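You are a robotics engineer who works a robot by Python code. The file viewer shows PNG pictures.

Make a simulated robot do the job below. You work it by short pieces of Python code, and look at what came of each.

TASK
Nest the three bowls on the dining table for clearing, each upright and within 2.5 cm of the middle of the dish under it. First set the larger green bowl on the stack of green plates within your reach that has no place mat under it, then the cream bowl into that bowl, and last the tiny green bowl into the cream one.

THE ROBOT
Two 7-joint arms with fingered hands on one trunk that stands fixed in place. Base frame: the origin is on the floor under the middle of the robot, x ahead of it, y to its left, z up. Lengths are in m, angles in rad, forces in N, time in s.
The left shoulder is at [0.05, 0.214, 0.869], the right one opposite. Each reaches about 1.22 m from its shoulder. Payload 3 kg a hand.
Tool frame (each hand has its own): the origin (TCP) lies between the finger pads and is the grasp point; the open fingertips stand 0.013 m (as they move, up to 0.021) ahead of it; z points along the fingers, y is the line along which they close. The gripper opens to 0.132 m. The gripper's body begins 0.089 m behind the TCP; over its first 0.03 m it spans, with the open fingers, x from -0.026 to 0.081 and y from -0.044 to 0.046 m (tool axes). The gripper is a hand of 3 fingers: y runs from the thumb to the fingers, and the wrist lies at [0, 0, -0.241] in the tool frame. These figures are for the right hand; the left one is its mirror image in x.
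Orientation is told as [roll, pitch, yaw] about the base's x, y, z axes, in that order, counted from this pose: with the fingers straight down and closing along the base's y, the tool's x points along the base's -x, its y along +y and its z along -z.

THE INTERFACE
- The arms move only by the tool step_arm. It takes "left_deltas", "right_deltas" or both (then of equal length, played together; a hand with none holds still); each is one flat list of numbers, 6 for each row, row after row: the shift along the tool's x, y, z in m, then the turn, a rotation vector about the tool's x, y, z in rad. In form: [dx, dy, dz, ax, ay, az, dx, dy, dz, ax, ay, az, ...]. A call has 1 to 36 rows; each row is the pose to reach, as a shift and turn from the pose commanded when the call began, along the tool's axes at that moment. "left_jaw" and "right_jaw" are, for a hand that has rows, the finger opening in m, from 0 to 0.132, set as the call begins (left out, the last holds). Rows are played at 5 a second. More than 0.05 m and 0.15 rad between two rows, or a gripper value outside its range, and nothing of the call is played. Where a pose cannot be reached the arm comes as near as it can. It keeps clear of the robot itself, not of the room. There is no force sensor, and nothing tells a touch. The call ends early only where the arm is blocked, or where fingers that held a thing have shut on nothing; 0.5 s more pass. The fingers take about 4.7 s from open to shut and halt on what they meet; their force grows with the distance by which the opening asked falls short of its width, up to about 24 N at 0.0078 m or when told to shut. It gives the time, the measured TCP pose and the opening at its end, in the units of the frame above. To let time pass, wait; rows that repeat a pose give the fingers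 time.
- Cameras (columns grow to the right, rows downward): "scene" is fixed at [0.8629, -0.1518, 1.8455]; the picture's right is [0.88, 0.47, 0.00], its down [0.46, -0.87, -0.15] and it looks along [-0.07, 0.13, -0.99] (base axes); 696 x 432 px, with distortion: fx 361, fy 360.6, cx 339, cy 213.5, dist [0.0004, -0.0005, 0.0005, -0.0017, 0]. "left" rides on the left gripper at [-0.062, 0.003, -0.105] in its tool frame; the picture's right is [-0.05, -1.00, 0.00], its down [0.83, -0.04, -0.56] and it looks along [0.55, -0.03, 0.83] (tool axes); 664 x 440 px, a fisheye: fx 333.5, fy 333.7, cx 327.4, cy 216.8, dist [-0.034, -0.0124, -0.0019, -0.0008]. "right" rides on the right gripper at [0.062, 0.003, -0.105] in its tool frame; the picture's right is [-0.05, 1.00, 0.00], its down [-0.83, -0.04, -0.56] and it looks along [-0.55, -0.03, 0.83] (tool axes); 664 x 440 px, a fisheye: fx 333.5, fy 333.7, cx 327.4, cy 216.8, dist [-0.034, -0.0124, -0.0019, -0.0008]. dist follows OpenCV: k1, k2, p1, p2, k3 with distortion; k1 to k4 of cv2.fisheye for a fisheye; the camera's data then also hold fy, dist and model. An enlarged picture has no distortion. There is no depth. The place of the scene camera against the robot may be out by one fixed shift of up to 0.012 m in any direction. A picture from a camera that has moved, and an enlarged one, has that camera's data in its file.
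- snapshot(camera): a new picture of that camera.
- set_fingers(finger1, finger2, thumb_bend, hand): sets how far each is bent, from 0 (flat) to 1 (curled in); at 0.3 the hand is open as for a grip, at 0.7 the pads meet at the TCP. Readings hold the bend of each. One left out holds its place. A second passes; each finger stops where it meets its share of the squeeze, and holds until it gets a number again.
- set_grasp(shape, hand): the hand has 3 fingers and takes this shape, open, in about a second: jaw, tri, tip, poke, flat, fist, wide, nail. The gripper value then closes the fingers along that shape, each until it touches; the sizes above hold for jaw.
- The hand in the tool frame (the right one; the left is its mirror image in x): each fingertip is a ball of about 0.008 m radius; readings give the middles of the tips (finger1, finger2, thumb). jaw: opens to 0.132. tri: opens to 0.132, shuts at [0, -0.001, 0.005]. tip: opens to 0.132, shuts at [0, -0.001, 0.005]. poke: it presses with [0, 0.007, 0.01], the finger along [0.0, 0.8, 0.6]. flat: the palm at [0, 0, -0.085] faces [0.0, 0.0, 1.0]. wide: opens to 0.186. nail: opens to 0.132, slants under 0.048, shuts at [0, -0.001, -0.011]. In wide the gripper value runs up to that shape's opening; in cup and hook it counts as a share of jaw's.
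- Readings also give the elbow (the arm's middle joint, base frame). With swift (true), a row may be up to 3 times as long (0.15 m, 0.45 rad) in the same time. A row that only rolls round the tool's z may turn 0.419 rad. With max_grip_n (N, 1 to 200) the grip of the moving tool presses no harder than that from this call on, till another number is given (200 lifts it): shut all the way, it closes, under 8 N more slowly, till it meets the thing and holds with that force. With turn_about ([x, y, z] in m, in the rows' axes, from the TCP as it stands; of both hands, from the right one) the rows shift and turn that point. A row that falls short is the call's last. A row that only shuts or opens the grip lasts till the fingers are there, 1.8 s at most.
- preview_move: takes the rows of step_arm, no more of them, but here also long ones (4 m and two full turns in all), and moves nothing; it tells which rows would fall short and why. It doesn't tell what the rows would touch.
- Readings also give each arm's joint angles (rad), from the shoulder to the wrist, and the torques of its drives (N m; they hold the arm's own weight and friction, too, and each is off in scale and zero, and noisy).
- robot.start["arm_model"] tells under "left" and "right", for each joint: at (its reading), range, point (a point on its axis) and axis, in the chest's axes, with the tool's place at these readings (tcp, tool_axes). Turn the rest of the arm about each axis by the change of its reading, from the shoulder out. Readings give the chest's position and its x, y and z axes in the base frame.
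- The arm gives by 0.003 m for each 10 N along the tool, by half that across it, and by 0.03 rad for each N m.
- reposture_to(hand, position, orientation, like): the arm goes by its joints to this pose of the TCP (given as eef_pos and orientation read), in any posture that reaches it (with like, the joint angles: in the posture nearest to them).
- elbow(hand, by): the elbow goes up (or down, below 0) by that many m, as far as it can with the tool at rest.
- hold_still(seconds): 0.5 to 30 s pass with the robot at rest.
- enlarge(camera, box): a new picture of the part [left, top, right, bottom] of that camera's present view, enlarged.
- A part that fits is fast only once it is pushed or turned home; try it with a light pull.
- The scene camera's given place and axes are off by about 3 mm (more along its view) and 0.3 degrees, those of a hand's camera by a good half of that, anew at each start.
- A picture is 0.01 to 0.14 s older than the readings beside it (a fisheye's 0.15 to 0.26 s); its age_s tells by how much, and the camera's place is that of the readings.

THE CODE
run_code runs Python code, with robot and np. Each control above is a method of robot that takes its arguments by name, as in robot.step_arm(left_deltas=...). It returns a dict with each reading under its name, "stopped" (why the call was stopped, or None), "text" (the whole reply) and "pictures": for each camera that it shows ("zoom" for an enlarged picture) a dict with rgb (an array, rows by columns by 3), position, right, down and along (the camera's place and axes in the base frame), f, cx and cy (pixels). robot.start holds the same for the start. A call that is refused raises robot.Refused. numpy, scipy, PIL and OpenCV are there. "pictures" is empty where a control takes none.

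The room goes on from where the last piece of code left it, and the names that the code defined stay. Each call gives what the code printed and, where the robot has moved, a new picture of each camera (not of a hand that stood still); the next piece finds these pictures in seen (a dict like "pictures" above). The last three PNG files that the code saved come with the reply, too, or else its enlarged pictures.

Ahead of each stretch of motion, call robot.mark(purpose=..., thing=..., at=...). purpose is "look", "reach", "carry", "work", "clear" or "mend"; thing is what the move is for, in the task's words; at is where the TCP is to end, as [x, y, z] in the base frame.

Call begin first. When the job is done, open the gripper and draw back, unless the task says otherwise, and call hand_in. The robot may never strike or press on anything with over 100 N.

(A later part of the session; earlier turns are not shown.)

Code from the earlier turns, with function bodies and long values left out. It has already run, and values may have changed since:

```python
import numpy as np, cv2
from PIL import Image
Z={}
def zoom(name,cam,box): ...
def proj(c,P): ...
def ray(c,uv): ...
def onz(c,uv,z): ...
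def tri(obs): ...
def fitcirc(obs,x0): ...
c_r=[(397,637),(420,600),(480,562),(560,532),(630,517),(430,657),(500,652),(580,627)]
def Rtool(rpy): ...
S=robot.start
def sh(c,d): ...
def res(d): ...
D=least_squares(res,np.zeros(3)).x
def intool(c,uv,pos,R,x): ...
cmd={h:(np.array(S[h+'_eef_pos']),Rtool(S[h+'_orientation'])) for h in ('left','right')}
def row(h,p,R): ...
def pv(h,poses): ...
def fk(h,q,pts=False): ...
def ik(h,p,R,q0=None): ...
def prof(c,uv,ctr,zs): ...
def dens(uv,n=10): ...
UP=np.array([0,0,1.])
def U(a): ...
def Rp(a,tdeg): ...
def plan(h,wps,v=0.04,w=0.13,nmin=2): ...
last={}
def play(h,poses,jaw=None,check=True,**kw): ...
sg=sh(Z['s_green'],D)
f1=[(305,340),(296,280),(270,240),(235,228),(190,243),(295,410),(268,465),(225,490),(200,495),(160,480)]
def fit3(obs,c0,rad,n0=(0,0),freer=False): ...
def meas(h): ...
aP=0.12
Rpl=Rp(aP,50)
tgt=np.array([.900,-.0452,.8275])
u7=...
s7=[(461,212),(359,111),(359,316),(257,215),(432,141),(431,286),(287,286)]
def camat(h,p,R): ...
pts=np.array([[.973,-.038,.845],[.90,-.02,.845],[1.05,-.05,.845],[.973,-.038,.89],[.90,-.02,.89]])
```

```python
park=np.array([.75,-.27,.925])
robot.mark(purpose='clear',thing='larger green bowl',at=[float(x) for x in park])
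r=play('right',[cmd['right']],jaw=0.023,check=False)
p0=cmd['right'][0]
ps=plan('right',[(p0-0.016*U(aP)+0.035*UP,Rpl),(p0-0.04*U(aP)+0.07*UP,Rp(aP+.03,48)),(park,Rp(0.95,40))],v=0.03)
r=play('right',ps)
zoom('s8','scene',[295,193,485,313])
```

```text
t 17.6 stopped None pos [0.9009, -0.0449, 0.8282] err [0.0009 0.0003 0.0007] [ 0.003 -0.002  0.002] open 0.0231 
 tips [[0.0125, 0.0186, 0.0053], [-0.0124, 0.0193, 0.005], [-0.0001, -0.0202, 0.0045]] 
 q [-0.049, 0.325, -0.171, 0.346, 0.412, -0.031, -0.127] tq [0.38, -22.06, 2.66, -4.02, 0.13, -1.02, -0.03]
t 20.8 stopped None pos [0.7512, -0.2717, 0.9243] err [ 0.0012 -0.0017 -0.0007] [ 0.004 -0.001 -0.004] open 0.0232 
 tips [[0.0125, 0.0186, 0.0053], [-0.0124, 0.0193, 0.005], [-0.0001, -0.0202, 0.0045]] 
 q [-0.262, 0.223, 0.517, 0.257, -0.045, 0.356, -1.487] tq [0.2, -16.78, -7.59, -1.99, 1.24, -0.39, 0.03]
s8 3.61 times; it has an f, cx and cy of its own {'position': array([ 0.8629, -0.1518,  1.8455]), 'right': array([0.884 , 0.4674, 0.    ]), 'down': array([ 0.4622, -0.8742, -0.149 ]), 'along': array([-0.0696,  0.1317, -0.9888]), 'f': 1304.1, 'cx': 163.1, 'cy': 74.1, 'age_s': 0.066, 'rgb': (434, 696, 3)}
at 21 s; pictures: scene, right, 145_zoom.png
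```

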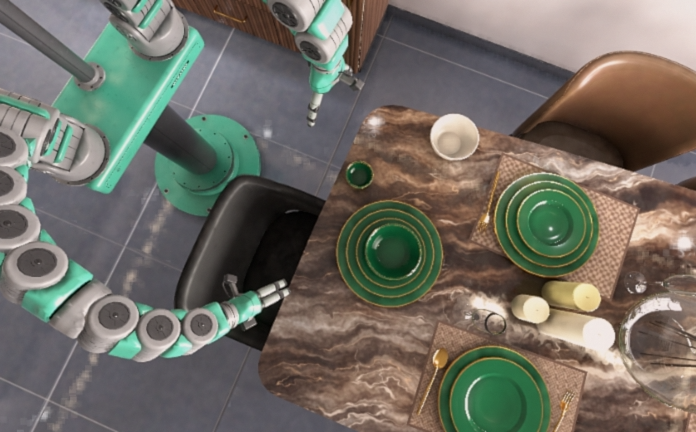

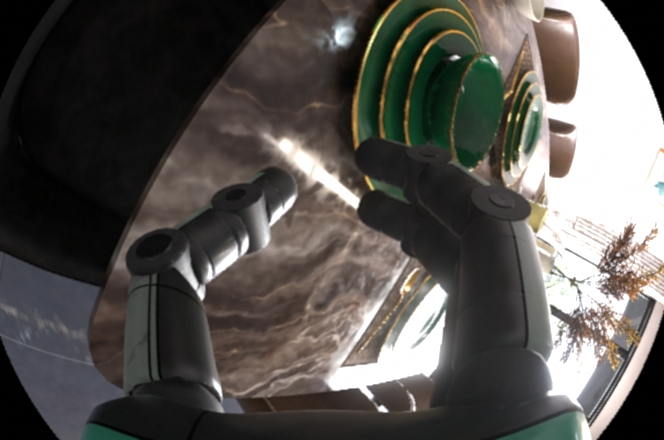

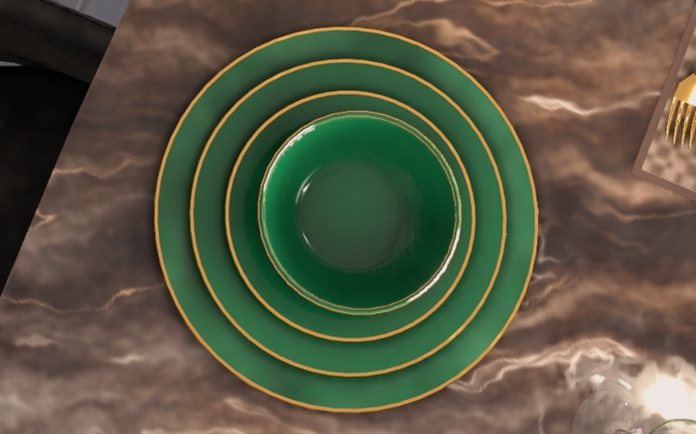

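```python
zoom('r8','right',[400,30,540,180])
C=np.array([.985,.360,.822]); aC=0.15
pre=C-0.094*U(aC)+0.052*UP
ps=plan('left',[(pre+[-.085,-.045,.075],Rp(aC+.4,28)),(pre,Rp(aC,40))])
print(len(ps))
robot.mark(purpose='reach',thing='cream bowl',at=[float(x) for x in pre])
r=play('left',ps,jaw=0.032)
```

```text
r8 2.91 times; it has an f, cx and cy of its own {'position': array([ 0.6651, -0.2882,  1.0071]), 'right': array([0.489 , 0.5881, 0.6441]), 'down': array([ 0.445 , -0.8034,  0.3958]), 'along': array([ 0.7502,  0.0932, -0.6546]), 'f': 970.1, 'cx': -216.0, 'cy': 772.9, 'age_s': 0.166, 'rgb': (664, 664, 3)}
14
t 24.2 stopped None pos [0.8936, 0.3464, 0.8728] err [ 0.0015  0.0004 -0.0012] [0.001 0.006 0.004] open 0.0318 
 tips [[-0.0113, 0.023, 0.004], [0.0117, 0.0243, 0.0049], [-0.0003, -0.0249, 0.0042]] 
 q [-0.023, 0.305, 0.157, 0.298, -0.304, 0.112, 0.108] tq [1.0, -14.49, -2.73, -7.03, -0.26, -0.41, -0.02]
at 24 s; pictures: scene, left, 147_zoom.png
```

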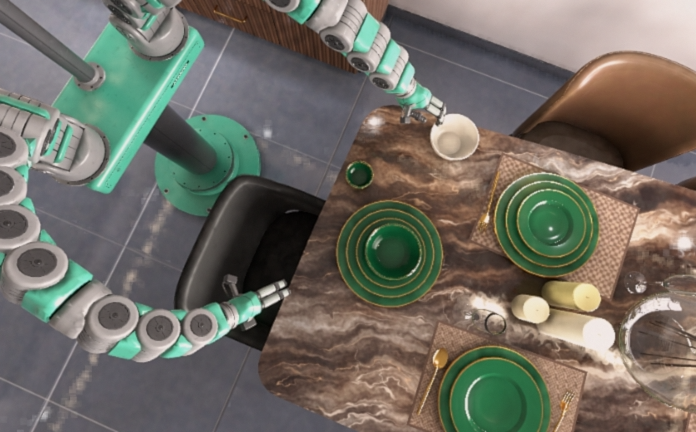

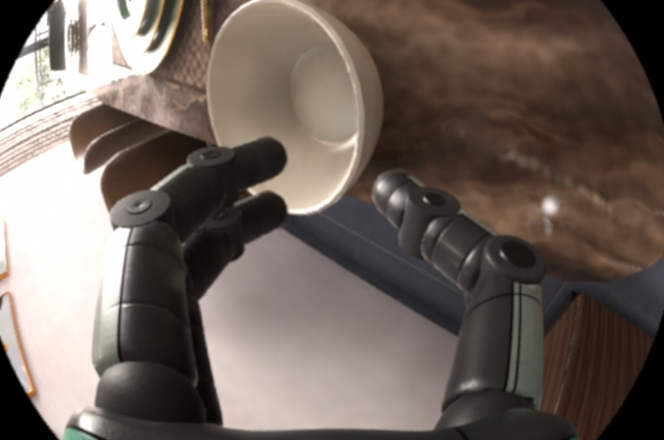

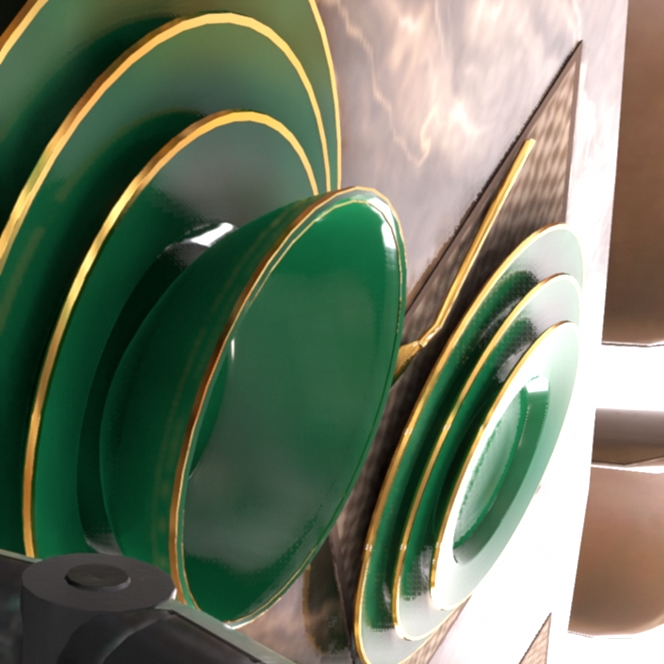

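```python
cl1=seen['left']
p=zoom('l1','left',[190,0,400,225])
u8=[(174,520),(186,450),(205,385),(235,318),(270,260),(310,212),(355,187),(385,198),(404,245),(407,300),(397,365),(378,430),(350,495),(310,562),(265,610),(230,627),(175,575)]
s8=[(461,212),(359,111),(359,316),(258,215),(432,141),(431,286),(287,286),(288,141)]
print(fitcirc([(Z['r8'],u8),(sh(Z['s8'],D),s8)],[.97,-.04,.845,.078]))
fit3([(Z['r8'],u8)],[.975,-.037,.85],.0778,(.0,0))
Image.fromarray(p['rgb']).resize((1328,1328),Image.LANCZOS).save('l1.png')
```

```text
l1 2.26 times; it has an f, cx and cy of its own {'position': array([0.8394, 0.2767, 0.9564]), 'right': array([-0.7536, -0.1691, -0.6353]), 'down': array([-0.509 ,  0.7616,  0.4011]), 'along': array([ 0.416 ,  0.6257, -0.66  ]), 'f': 755.2, 'cx': 435.2, 'cy': 643.9, 'age_s': 0.226, 'rgb': (664, 664, 3)}
(array([ 0.9735, -0.0385,  0.8425,  0.0785]), np.float64(0.002))
centre [ 0.9756 -0.0371  0.8413] n [-0.004 -0.011  1.   ] tilt 0.7 maxres mm 0.74 []
at 24 s; pictures: l1.png
```

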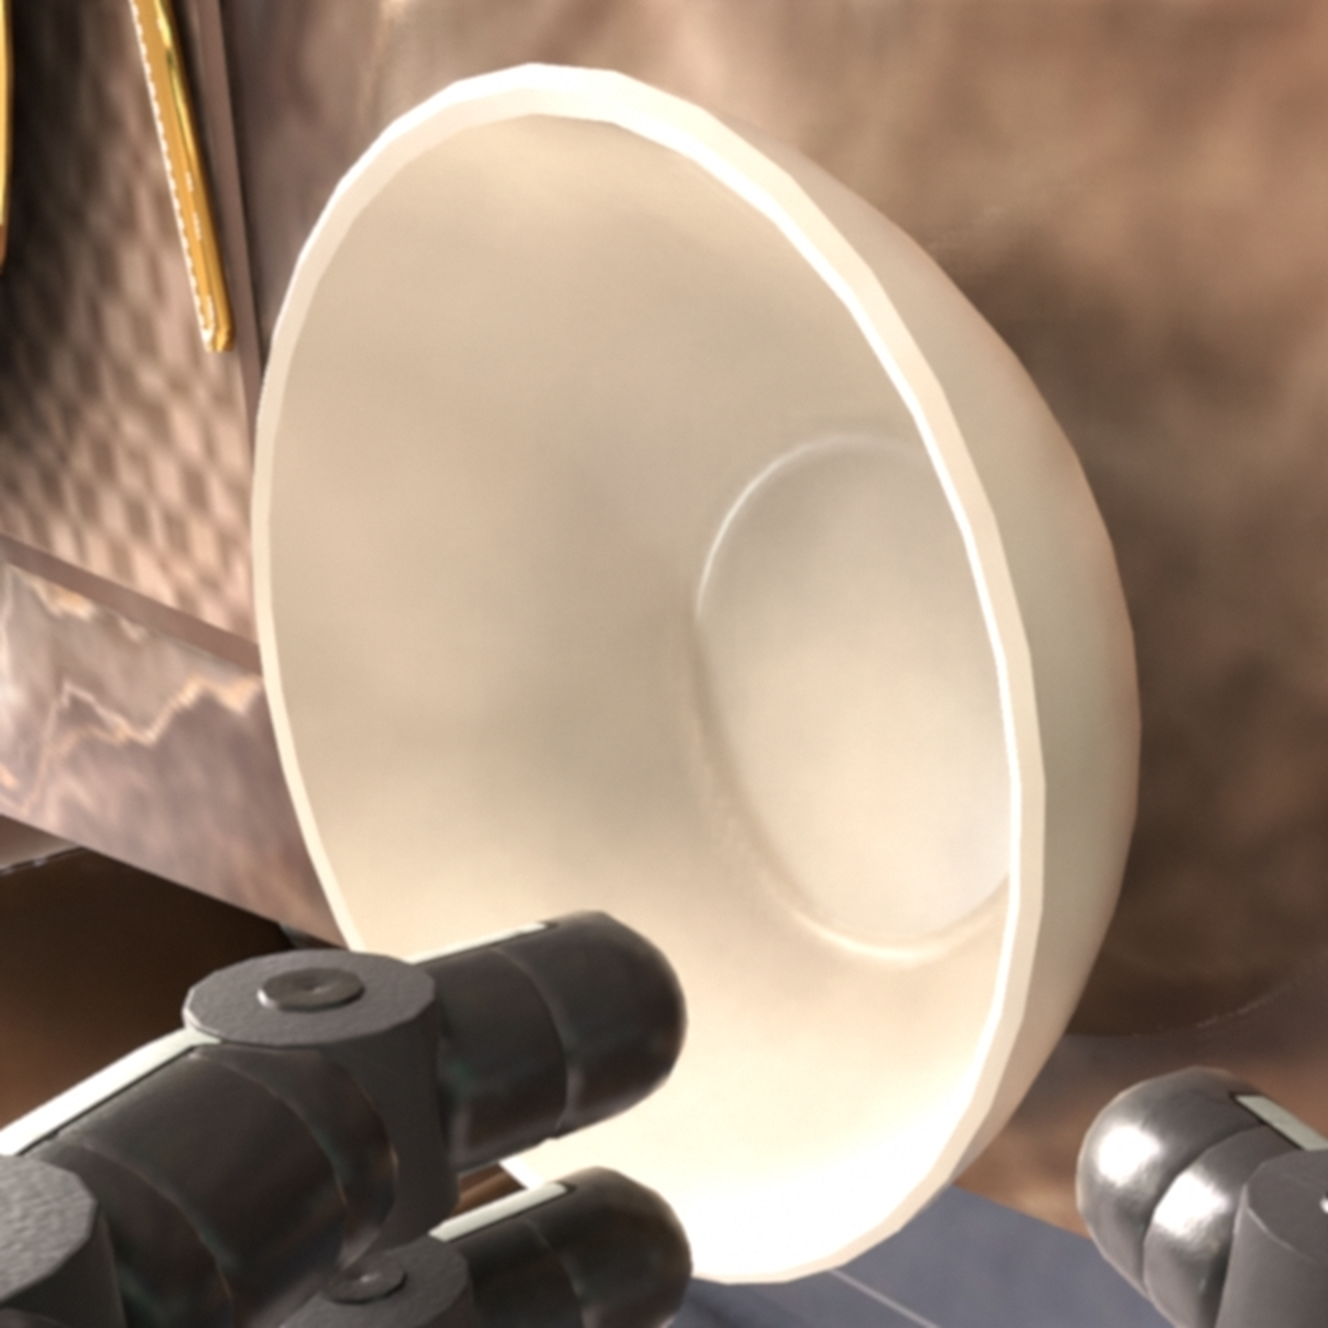

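```python
cl=np.array([(535,64),(615,72),(700,108),(790,175),(868,266),(940,388),(995,520),(1030,650),(1045,790),(1040,920),(1020,1025),(985,1120),(940,1190),(890,1240),(830,1270),(765,1283),(700,1278),(455,84),(385,130),(335,190),(298,260),(270,350),(254,450),(253,560),(265,690),(295,820),(340,935)])/2
c_s2=np.array([(690,153),(982,445),(700,714),(411,430),(495,232),(895,240),(897,630),(495,630)])/2
sc=sh(Z['s_cream'],D)
x,_=fitcirc([(sc,c_s2),(Z['l1'],cl)],[.985,.36,.82,.07]); print(x,_)
print(fitcirc([(sc,c_s2),(Z['l1'],cl),(Z['r_tiny'],c_r)],[.985,.36,.82,.07]))
fl=np.array([(698,610),(720,530),(770,468),(840,438),(910,450),(712,730),(750,850),(820,935),(900,958),(980,920)])/2
fs=np.array([(485,500),(625,368),(768,505),(625,642),(530,400),(725,600)])/2
print('floor',fitcirc([(sc,fs),(Z['l1'],fl)],[.985,.36,.76,.035]))
sil=np.array([(760,132),(850,190),(925,250),(1010,350),(1075,450),(1115,550),(1135,640),(1141,730),(1135,820),(1115,920),(1075,1010),(1030,1085),(980,1150)])/2
print([(float(a),b) for a,b in prof(Z['l1'],dens(sil),x[:2],np.arange(.765,.835,.005))])
print('inner',np.linalg.norm(onz(Z['l1'],np.array([(535,115),(1008,780),(270,520),(850,310),(970,1080)])/2,x[2])[:,:2]-x[:2],axis=1))
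print('mat corner',tri([(sc,(630,308)),(Z['r8'],(581,41))]))
print('green floor',fitcirc([(sg,[(260,190),(286,252),(350,279),(420,240),(443,185)]),(Z['r1_green'],f1)],[.92,-.375,.76,.04]))
```

```text
[0.9846 0.3565 0.8233 0.0729] 0.0029
(array([0.9867, 0.3577, 0.8197, 0.0736]), np.float64(0.0064))
floor (array([0.9837, 0.357 , 0.7656, 0.0373]), np.float64(0.0034))
[(0.765, 0.0497), (0.77, 0.0527), (0.775, 0.0557), (0.78, 0.0586), (0.785, 0.0614), (0.79, 0.0638), (0.795, 0.0658), (0.8, 0.0675), (0.805, 0.069), (0.81, 0.0703), (0.815, 0.0716), (0.82, 0.0731), (0.825, 0.0749), (0.83, 0.0769)]
inner [0.06926589 0.06878673 0.06821467 0.0694369  0.06918976]
mat corner (array([1.14870858, 0.41446762, 0.75547079]), [np.float64(0.0011610657441939317), np.float64(0.001161065744193729)])
green floor (array([ 0.9202, -0.3728,  0.7682,  0.0428]), np.float64(0.0028))
at 24 s; pictures: none, as the robot has not moved
```

```python
C=np.array([.985,.357,.822]); TC=45
gp=C-0.0705*U(aC)-0.015*UP
robot.mark(purpose='reach',thing='cream bowl',at=[float(x) for x in gp])
r=play('left',plan('left',[(gp,Rp(aC,TC))],v=0.02))
p=zoom('l2','left',[150,0,380,300])
```

```text
t 26.0 stopped None pos [0.9157, 0.3482, 0.8056] err [ 0.0004  0.0017 -0.0014] [-0.001  0.001  0.003] open 0.0318 
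 tips [[-0.0113, 0.023, 0.004], [0.0117, 0.0243, 0.0049], [-0.0003, -0.0249, 0.0042]] 
 q [0.052, 0.347, 0.093, 0.312, -0.323, 0.021, 0.216] tq [2.07, -13.92, -9.79, -2.1, -0.18, -0.81, 0.3]
l2 1.65 times; it has an f, cx and cy of its own {'position': array([0.8535, 0.278 , 0.8826]), 'right': array([-0.6919, -0.1602, -0.704 ]), 'down': array([-0.5419,  0.7595,  0.3599]), 'along': array([ 0.477 ,  0.6305, -0.6123]), 'f': 551.9, 'cx': 485.8, 'cy': 505.0, 'age_s': 0.227, 'rgb': (664, 664, 3)}
at 26 s; pictures: scene, left, 154_zoom.png
```

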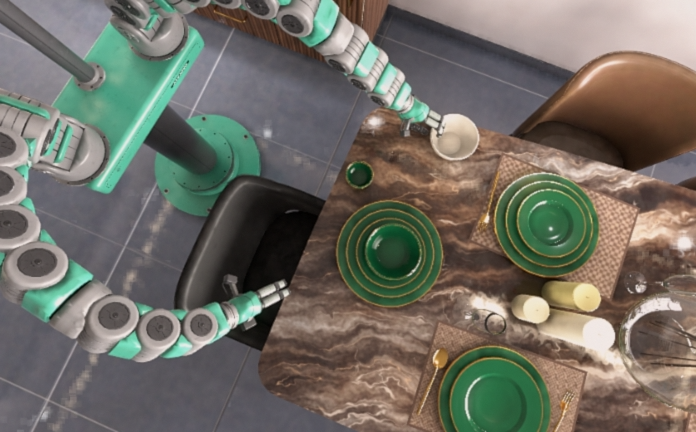

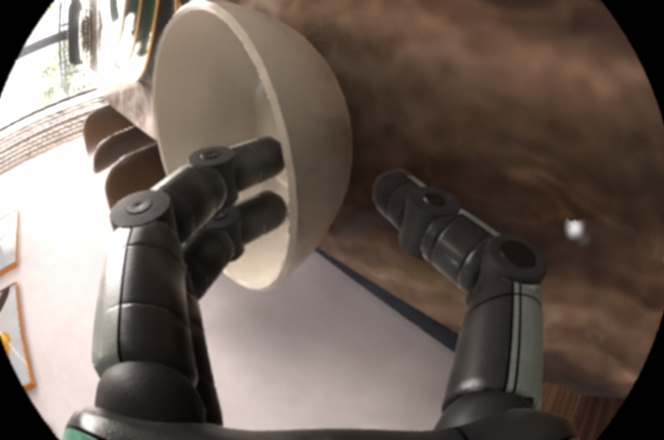

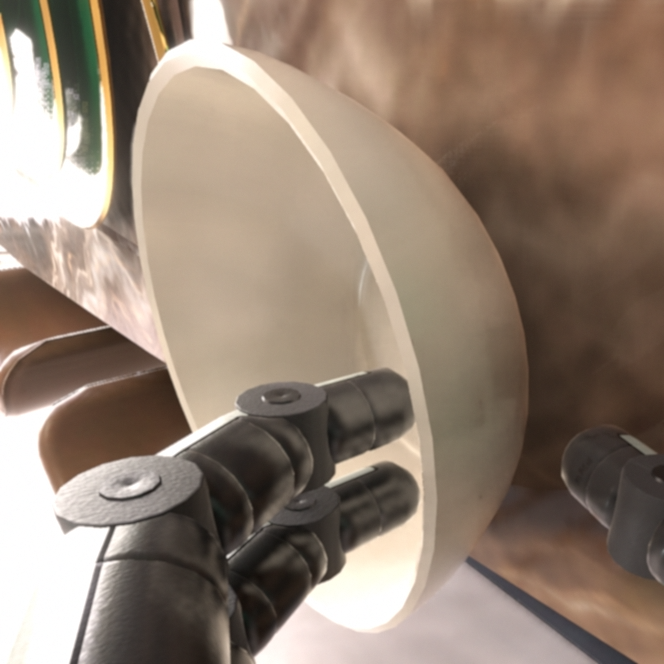

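```python
ul2=[(200,39),(228,44),(258,65),(295,103),(332,157),(365,222),(395,295),(420,380),(434,455),(437,520),(427,580),(405,615),(370,633),(335,625),(168,54),(146,90),(134,140),(133,210),(145,290),(165,375),(185,428)]
print(fitcirc([(Z['l1'],cl),(Z['l2'],ul2)],[.985,.36,.82,.07]),fitcirc([(sc,c_s2),(Z['l2'],ul2)],[.985,.36,.82,.07]))
Cc,Cn=fit3([(Z['l2'],ul2)],C,.0722)
pos,R=meas('left')
for t in ((0,-.0085,.0036),(.012,.0085,.005),(-.012,.0085,.005)):
    P=pos+R@np.array(t)-Cc; print('depth',-P[2],'r',np.hypot(*P[:2]))
print(proj(Z['l2'],pos+np.array(last['left']['left_fingertips'])@R.T))
```

```text
(array([0.9805, 0.3551, 0.8266, 0.0713]), np.float64(0.0041)) (array([0.9834, 0.3582, 0.8251, 0.0731]), np.float64(0.004))
centre [0.9828 0.3577 0.8248] n [-0.009 -0.015  1.   ] tilt 1.0 maxres mm 0.72 []
depth 0.027797913155631182 r 0.07124071060989197
depth 0.016797254824507557 r 0.059611941674716735
depth 0.016773254828507556 r 0.05926700499296224
[[380.3069049  407.75756624]
 [380.54331646 496.14504073]
 [595.15563531 462.63832254]]
at 26 s; pictures: none, as the robot has not moved
```

```python
gp2=gp+0.004*UP-0.001*U(aC)
robot.mark(purpose='reach',thing='cream bowl',at=[float(x) for x in gp2])
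r=play('left',[(gp2,Rp(aC,TC))]*6,jaw=0.0,check=False)
zpick=r['left_eef_pos'][2]
zoom('l3','left',[150,0,380,300])
if r['left_opening']<0.008:
    lift=gp2+np.array([0,-0.01,0.06])
    robot.mark(purpose='carry',thing='cream bowl',at=[float(x) for x in lift])
    r=play('left',plan('left',[(gp2+[0,0,.025],Rp(aC,TC+1)),(lift,Rp(aC,TC+2))],v=0.016))
    zoom('l4','left',[150,0,380,300])
```

```text
t 27.7 stopped None pos [0.915, 0.3475, 0.8093] err [ 0.0007  0.0012 -0.0017] [-0.003  0.003  0.003] open 0.0031 
 tips [[-0.0123, 0.0081, 0.0052], [0.012, 0.008, 0.004], [-0.0008, -0.0095, 0.0032]] 
 q [0.044, 0.346, 0.101, 0.311, -0.323, 0.024, 0.208] tq [0.24, -15.6, -1.43, -7.0, -0.12, -0.71, -0.07]
l3 1.65 times; it has an f, cx and cy of its own {'position': array([0.8525, 0.2768, 0.8872]), 'right': array([-0.6915, -0.1633, -0.7037]), 'down': array([-0.5442,  0.7584,  0.3587]), 'along': array([ 0.4752,  0.631 , -0.6132]), 'f': 551.9, 'cx': 485.8, 'cy': 505.0, 'age_s': 0.228, 'rgb': (664, 664, 3)}
t 29.4 stopped None pos [0.9157, 0.3375, 0.8708] err [ 0.0014  0.0012 -0.0002] [ 0.001 -0.001 -0.002] open 0.0021 
 tips [[-0.012, 0.008, 0.0048], [0.0121, 0.0082, 0.0052], [0.0002, -0.0085, 0.0038]] 
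 q [0.077, 0.312, 0.056, 0.321, -0.314, 0.033, 0.251] tq [0.52, -18.83, -0.87, -18.07, -0.21, -1.92, 0.01]
l4 1.65 times; it has an f, cx and cy of its own {'position': array([0.8513, 0.2653, 0.9451]), 'right': array([-0.6659, -0.1508, -0.7307]), 'down': array([-0.5532,  0.7569,  0.3479]), 'along': array([ 0.5007,  0.6358, -0.5874]), 'f': 551.9, 'cx': 485.8, 'cy': 505.0, 'age_s': 0.229, 'rgb': (664, 664, 3)}
at 29 s; pictures: scene, left, 157_zoom.png, 160_zoom.png
```

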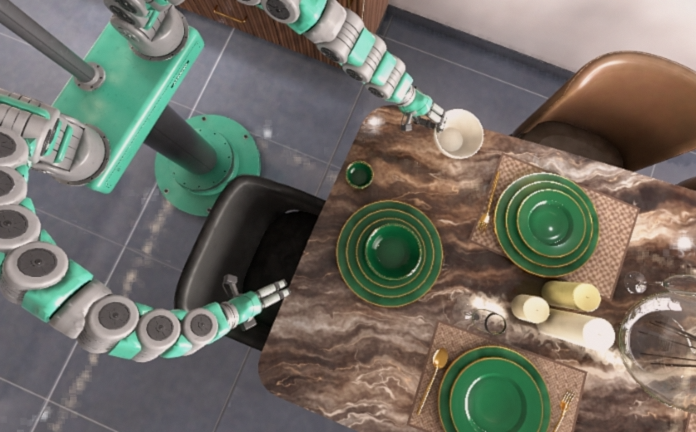

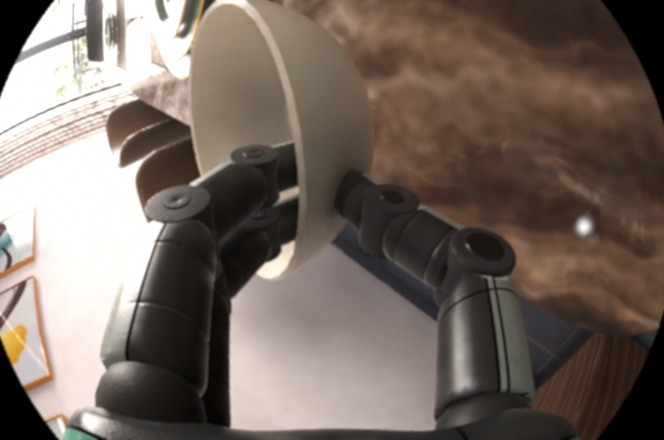

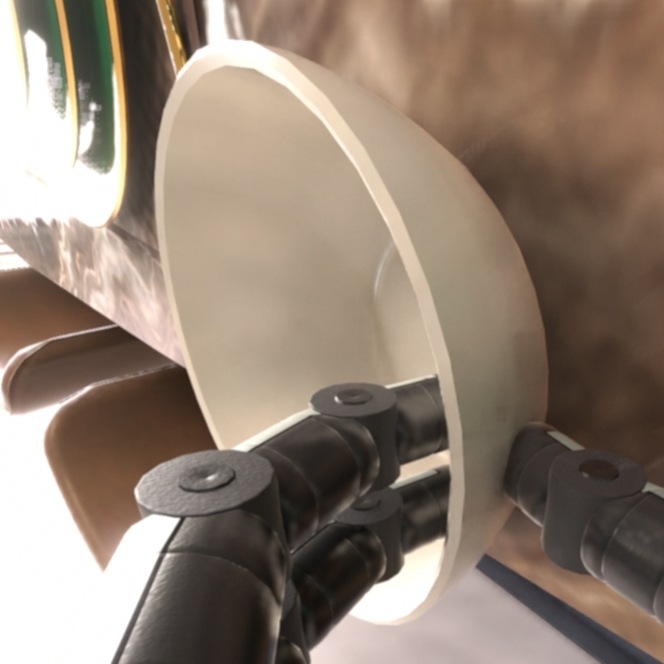

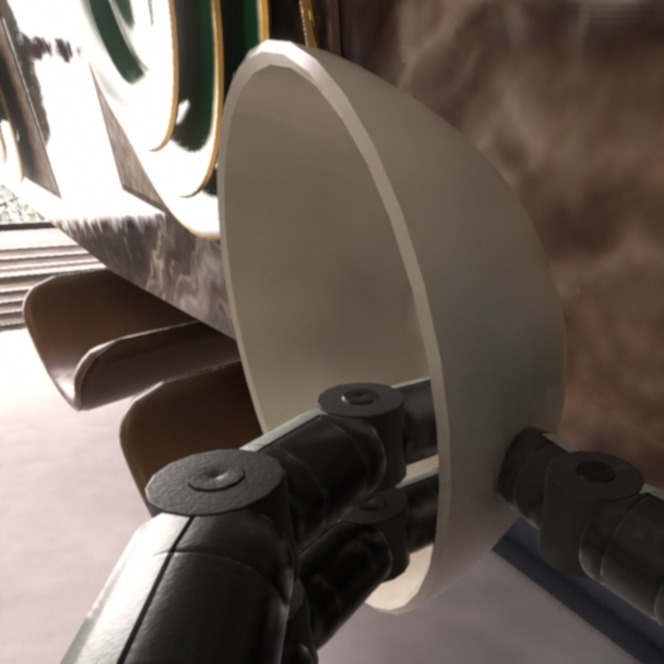

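```python
ul4=[(270,39),(295,44),(318,63),(346,101),(375,152),(400,212),(423,283),(441,360),(451,440),(451,500),(441,560),(422,597),(395,614),(368,604),(247,56),(229,92),(219,150),(218,215),(229,295),(247,375),(262,432)]
Cc,Cn=fit3([(Z['l4'],ul4)],C+[0,-.01,.055],.0722,(.1,0))
pos,R=meas('left'); Ct=R.T@(Cc-pos); Cnt=R.T@Cn; print(Ct,Cnt)
for t in last['left']['left_fingertips']:
    P=np.array(t)-Ct; d=-P@Cnt; print('depth',d,'r',np.linalg.norm(P+d*Cnt))
print('thumb joints',intool(seen['left'],[(482,244),(393,196)],pos,R,-0.011), intool(Z['l4'],[(595,470)],pos,R,-0.010))
print('finger joints',intool(Z['l4'],[(213,478),(360,398)],pos,R,-0.022))
print('disc extents',intool(Z['l4'],[(549,465),(643,480)],pos,R,-0.010),intool(seen['left'],[(450,240),(515,258)],pos,R,-0.011))
```

```text
centre [0.9833 0.3436 0.8774] n [0.109 0.005 0.994] tilt 6.2 maxres mm 0.57 []
[-0.0039459   0.0509751   0.04509233] [-0.00984662  0.80122483 -0.59828239]
depth 0.010247222018325751 r 0.058567855276445605
depth 0.01056359354518369 r 0.059724268823940156
depth 0.022989278099292847 r 0.06878244879308953
thumb joints [[-0.011      -0.04168185 -0.03903198]
 [-0.011      -0.01959772 -0.01541102]] [[-0.01       -0.01984646 -0.01364783]]
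finger joints [[-0.022       0.03824517 -0.04162243]
 [-0.022       0.02411683 -0.01271189]]
disc extents [[-0.01       -0.01112261 -0.01251096]
 [-0.01       -0.0284005  -0.01660887]] [[-0.011      -0.03207324 -0.03752914]
 [-0.011      -0.05031077 -0.04513062]]
at 29 s; pictures: none, as the robot has not moved
```

```python
GB=np.array([.9735,-.0385,.843]); aQ=-0.2; Rq=Rp(aQ,47)
def tc(c,R): return (np.array(c)-R@Ct,R)
c_end=GB+0.002*U(aQ)
wps=[tc((.98,.2,.932),Rp(0.03,49)),tc((.976,0.0,.944),Rp(-.17,49)),tc((c_end[0],c_end[1]+.003,.928),Rp(aQ,48)),tc((c_end[0],c_end[1],.895),Rq)]
robot.mark(purpose='carry',thing='cream bowl',at=[float(x) for x in wps[-1][0]])
ps=plan('left',wps,v=0.026)
print(np.array([p+R@Ct for p,R in ps]).round(3)[-10:])
r=play('left',ps)
zoom('l5','left',[150,0,480,330]); zoom('s9','scene',[330,205,460,295]); zoom('r9','right',[410,20,560,180])
```

```text
[[ 0.979  0.141  0.938]
 [ 0.978  0.113  0.94 ]
 [ 0.978  0.086  0.941]
 [ 0.977  0.059  0.943]
 [ 0.977  0.032  0.944]
 [ 0.976  0.006  0.944]
 [ 0.976 -0.022  0.938]
 [ 0.975 -0.037  0.923]
 [ 0.975 -0.039  0.903]
 [ 0.975 -0.039  0.895]]
t 33.5 stopped None pos [0.9102, -0.0229, 0.8869] err [ 0.0003 -0.0013 -0.0016] [-0.001 -0.004 -0.002] open 0.0026 
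 tips [[-0.0114, 0.0088, 0.0045], [0.0121, 0.0082, 0.0052], [0.0003, -0.0084, 0.003]] 
 q [-0.202, 0.321, -0.077, 0.293, -0.182, 0.063, 0.33] tq [-0.04, -20.67, 1.81, -17.25, -0.22, -2.52, -0.05]
l5 1.46 times; it has an f, cx and cy of its own {'position': array([ 0.8229, -0.0675,  0.9598]), 'right': array([-0.6757,  0.0851, -0.7322]), 'down': array([-0.2617,  0.9009,  0.3463]), 'along': array([ 0.6891,  0.4257, -0.5865]), 'f': 486.7, 'cx': 364.5, 'cy': 457.0, 'age_s': 0.232, 'rgb': (664, 664, 3)}
s9 4.82 times; it has an f, cx and cy of its own {'position': array([ 0.8629, -0.1518,  1.8455]), 'right': array([0.884 , 0.4674, 0.    ]), 'down': array([ 0.4622, -0.8742, -0.149 ]), 'along': array([-0.0696,  0.1317, -0.9888]), 'f': 1738.4, 'cx': 77.7, 'cy': 41.2, 'age_s': 0.098, 'rgb': (434, 696, 3)}
r9 2.42 times; it has an f, cx and cy of its own {'position': array([ 0.6652, -0.2885,  1.0071]), 'right': array([0.4898, 0.588 , 0.6437]), 'down': array([ 0.4442, -0.8036,  0.3962]), 'along': array([ 0.7502,  0.092 , -0.6548]), 'f': 806.0, 'cx': -205.4, 'cy': 745.0, 'age_s': 0.164, 'rgb': (664, 664, 3)}
at 34 s; pictures: scene, left, 164_zoom.png, 165_zoom.png, 166_zoom.png
```

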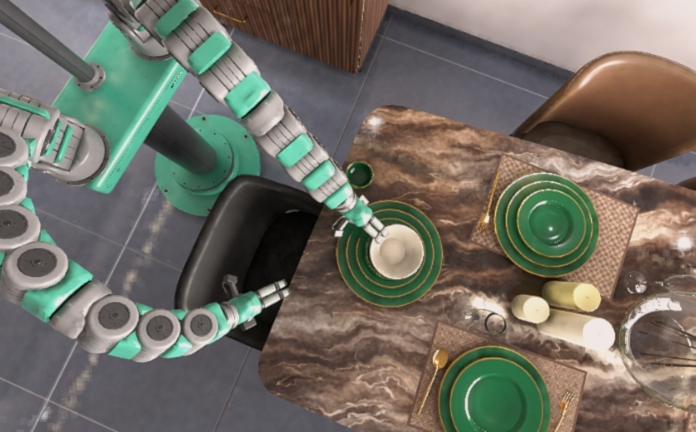

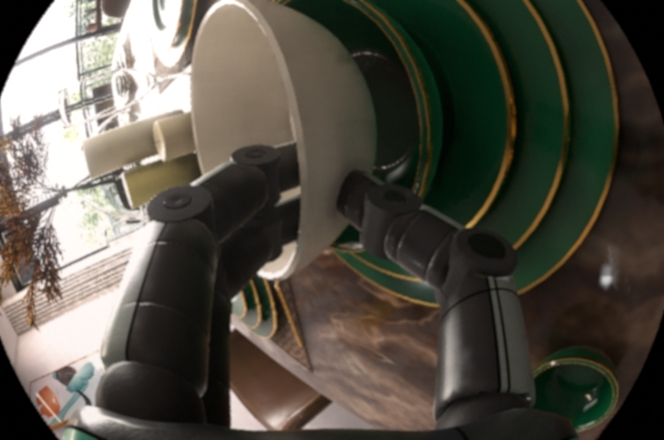

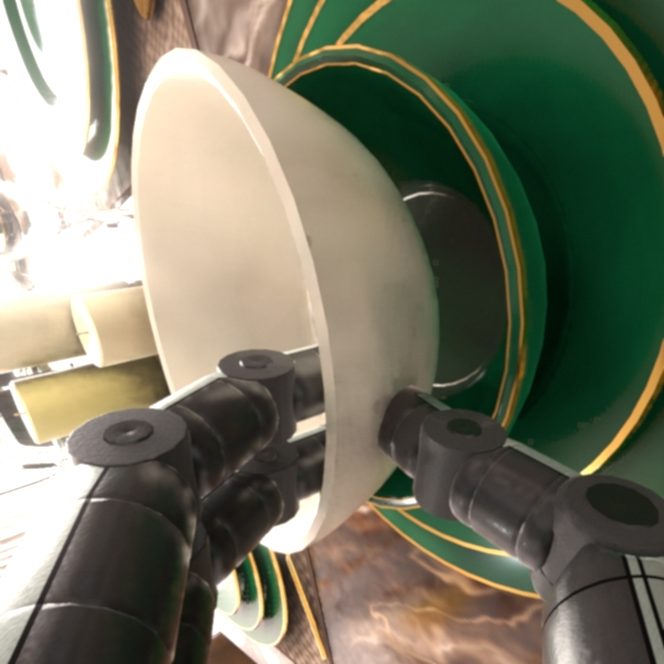

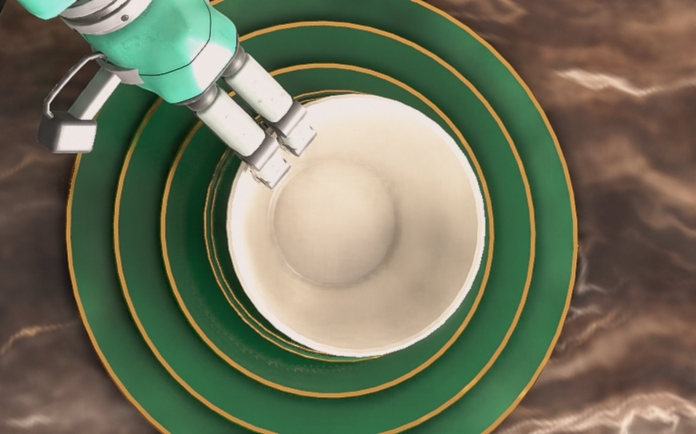

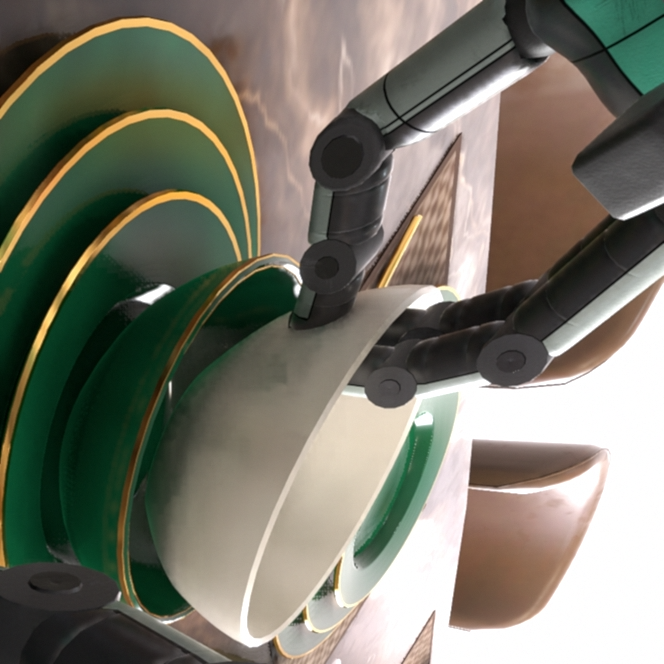

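```python
cl5=seen['left']
ul5=[(177,47),(198,50),(220,68),(244,102),(270,147),(292,198),(312,262),(328,330),(337,400),(337,455),(329,505),(312,540),(290,554),(265,546),(158,61),(143,92),(133,145),(132,205),(141,275),(156,340),(169,392)]
ur9=[(243,615),(248,570),(270,505),(305,435),(345,370),(385,318),(420,289),(440,290),(250,647),(280,634),(320,590),(360,525),(395,455),(415,405)]
us9=[(227,226),(487,226),(357,94),(357,357),(449,134),(449,318),(265,318)]
fit3([(Z['l5'],ul5)],[.975,-.039,.895],.0722,(.1,0))
fit3([(Z['r9'],ur9),(sh(Z['s9'],D),us9)],[.975,-.039,.895],.0722,(.1,0),True)
Cc,Cn=fit3([(Z['l5'],ul5),(Z['r9'],ur9),(sh(Z['s9'],D),us9)],[.975,-.039,.895],.0722,(.1,0),True)
gl5=[(277,78),(305,55),(345,45),(390,55),(430,80),(465,118),(495,170),(515,230),(526,300),(525,360),(512,415),(380,507),(412,507)]
print('green from left'); fit3([(Z['l5'],gl5)],GB,.078); print(fitcirc([(Z['l5'],gl5),(sh(Z['s8'],D),s8)],[.97,-.04,.845,.078]))
print('green floor',fitcirc([(Z['l5'],[(405,198),(425,191),(455,195),(480,215),(495,250),(490,362),(465,383),(440,386)]),(sh(Z['s8'],D),[(297,215),(310,246),(353,271),(305,188),(353,160)])],[.97,-.04,.79,.04]))
print('thumb j3',tri([(Z['l5'],(463,427)),(Z['r9'],(326,265))]),'j2',tri([(Z['l5'],(620,505)),(Z['r9'],(343,155))]))
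print('fing j3',tri([(Z['l5'],(256,362)),(Z['r9'],(389,387))]),'j2',tri([(Z['l5'],(128,433)),(Z['r9'],(511,361))]))
```

```text
centre [ 0.973  -0.0388  0.8918] n [ 0.106 -0.031  0.994] tilt 6.3 maxres mm 0.78 []
centre [ 0.9768 -0.0391  0.8914] n [ 0.09  -0.027  0.996] tilt 5.4 maxres mm 1.84 [0.07233037]
centre [ 0.9761 -0.0388  0.891 ] n [ 0.097 -0.032  0.995] tilt 5.9 maxres mm 2.87 [0.0728144]
green from left
centre [ 0.9688 -0.0379  0.8432] n [-0.012  0.01   1.   ] tilt 0.9 maxres mm 0.5 []
(array([ 0.9727, -0.0377,  0.8396,  0.0798]), np.float64(0.0022))
green floor (array([ 0.9742, -0.0368,  0.7877,  0.043 ]), np.float64(0.0027))
thumb j3 (array([ 0.8844776 , -0.02683994,  0.87964129]), [np.float64(0.0012442573621495227), np.float64(0.00124425736214961)]) j2 (array([ 0.84948181, -0.02291411,  0.88316662]), [np.float64(0.001760746135328712), np.float64(0.001760746135328692)])
fing j3 (array([ 0.91927409, -0.0427378 ,  0.90744075]), [np.float64(0.0006661077075607107), np.float64(0.0006661077075609595)]) j2 (array([ 0.90856552, -0.03923862,  0.939238  ]), [np.float64(3.819693501449236e-05), np.float64(3.819693501426013e-05)])
at 34 s; pictures: none, as the robot has not moved
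```

```python
tgt=cmd['left'][0]+np.array([0,0.0005,-0.026])
robot.mark(purpose='carry',thing='cream bowl',at=[float(x) for x in tgt])
r=play('left',plan('left',[(tgt,Rq)],v=0.008))
zoom('l6','left',[150,0,480,330]); zoom('s10','scene',[330,205,460,295]); zoom('r10','right',[410,20,560,180])
```

```text
t 35.0 stopped None pos [0.9115, -0.0232, 0.8624] err [ 0.0016 -0.0021 -0.0001] [ 0.003 -0.002 -0.002] open 0.0026 
 tips [[-0.0114, 0.0088, 0.0045], [0.0121, 0.0082, 0.0052], [0.0003, -0.0084, 0.003]] 
 q [-0.168, 0.333, -0.108, 0.291, -0.187, 0.052, 0.37] tq [0.15, -18.89, 2.9, -13.92, -0.24, -2.02, -0.08]
l6 1.46 times; it has an f, cx and cy of its own {'position': array([ 0.8259, -0.0663,  0.9365]), 'right': array([-0.6745,  0.0863, -0.7331]), 'down': array([-0.2616,  0.9007,  0.3467]), 'along': array([ 0.6904,  0.4256, -0.585 ]), 'f': 486.7, 'cx': 364.5, 'cy': 457.0, 'age_s': 0.233, 'rgb': (664, 664, 3)}
s10 4.82 times; it has an f, cx and cy of its own {'position': array([ 0.8629, -0.1518,  1.8455]), 'right': array([0.884 , 0.4674, 0.    ]), 'down': array([ 0.4622, -0.8742, -0.149 ]), 'along': array([-0.0696,  0.1317, -0.9888]), 'f': 1738.4, 'cx': 77.7, 'cy': 41.2, 'age_s': 0.065, 'rgb': (434, 696, 3)}
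r10 2.42 times; it has an f, cx and cy of its own {'position': array([ 0.6653, -0.2883,  1.0071]), 'right': array([0.4897, 0.5881, 0.6437]), 'down': array([ 0.4443, -0.8035,  0.3962]), 'along': array([ 0.7502,  0.0921, -0.6548]), 'f': 806.0, 'cx': -205.4, 'cy': 745.0, 'age_s': 0.165, 'rgb': (664, 664, 3)}
at 35 s; pictures: scene, left, 170_zoom.png, 171_zoom.png, 172_zoom.png
```

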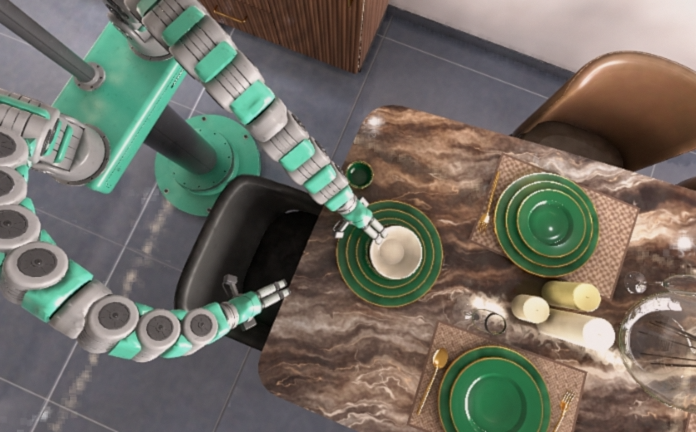

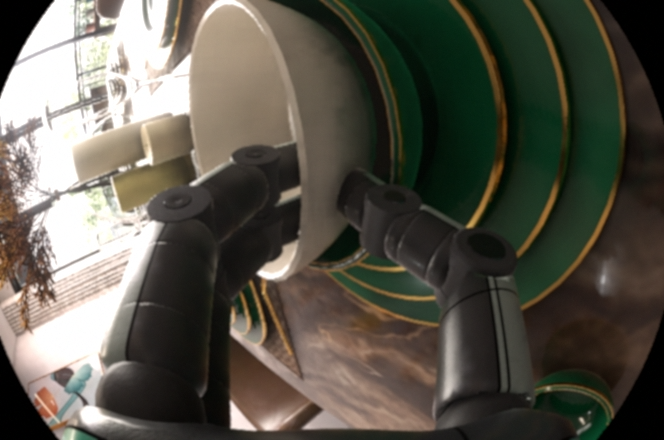

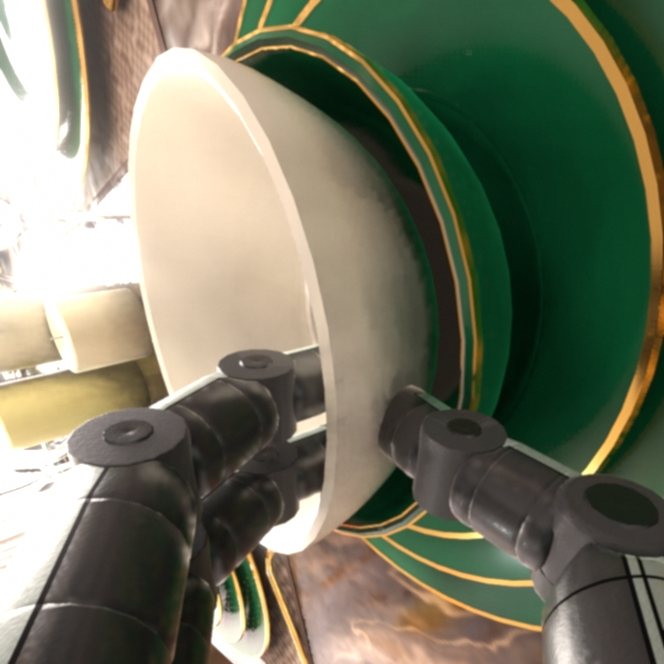

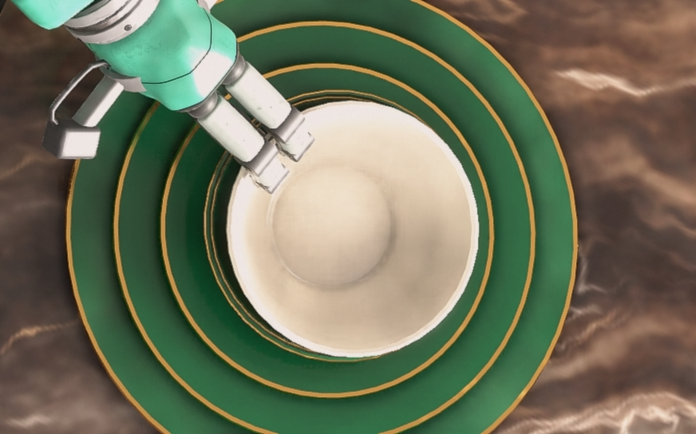

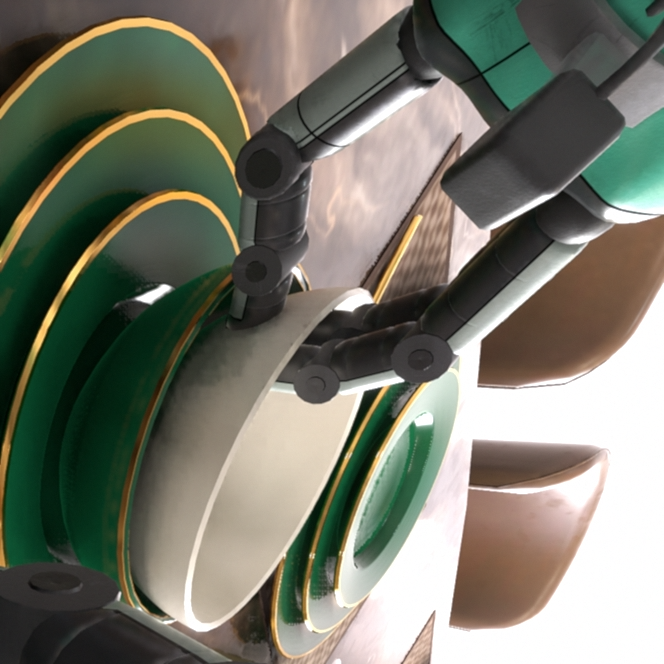

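```python
print(last['left']['left_bend'])
robot.mark(purpose='clear',thing='cream bowl',at=[float(x) for x in cmd['left'][0]])
r=robot.set_fingers(finger1=0.61,finger2=0.61,hand='left'); last['left']=r
print(r['left_fingertips'],r['left_bend'],r['left_opening'],r['left_eef_pos'],r['left_joint torques'])
zoom('l7','left',[150,0,480,330]); zoom('r11','right',[410,20,560,180]); zoom('l7t','left',[510,350,640,440])
```

```text
[0.7, 0.7, 0.69]
[[-0.0122, 0.0232, 0.0048], [0.0113, 0.0225, 0.0052], [0.0003, -0.0084, 0.003]] [0.61, 0.61, 0.69] 0.019 [0.9113, -0.0229, 0.8626] [0.37, -13.27, 2.15, -5.99, -0.22, -0.56, 0.01]
l7 1.46 times; it has an f, cx and cy of its own {'position': array([ 0.8256, -0.0659,  0.9367]), 'right': array([-0.6735,  0.0858, -0.7342]), 'down': array([-0.2619,  0.901 ,  0.3457]), 'along': array([ 0.6912,  0.4251, -0.5843]), 'f': 486.7, 'cx': 364.5, 'cy': 457.0, 'age_s': 0.234, 'rgb': (664, 664, 3)}
r11 2.42 times; it has an f, cx and cy of its own {'position': array([ 0.6652, -0.2884,  1.0071]), 'right': array([0.4896, 0.5881, 0.6438]), 'down': array([ 0.4443, -0.8035,  0.3962]), 'along': array([ 0.7503,  0.0921, -0.6547]), 'f': 806.0, 'cx': -205.4, 'cy': 745.0, 'age_s': 0.166, 'rgb': (664, 664, 3)}
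l7t 1.20 times; it has an f, cx and cy of its own {'position': array([ 0.8256, -0.0659,  0.9367]), 'right': array([-0.6735,  0.0858, -0.7342]), 'down': array([-0.2619,  0.901 ,  0.3457]), 'along': array([ 0.6912,  0.4251, -0.5843]), 'f': 400.6, 'cx': -195.2, 'cy': -195.2, 'age_s': 0.234, 'rgb': (664, 664, 3)}
at 36 s; pictures: scene, left, 175_zoom.png, 176_zoom.png, 177_zoom.png
```

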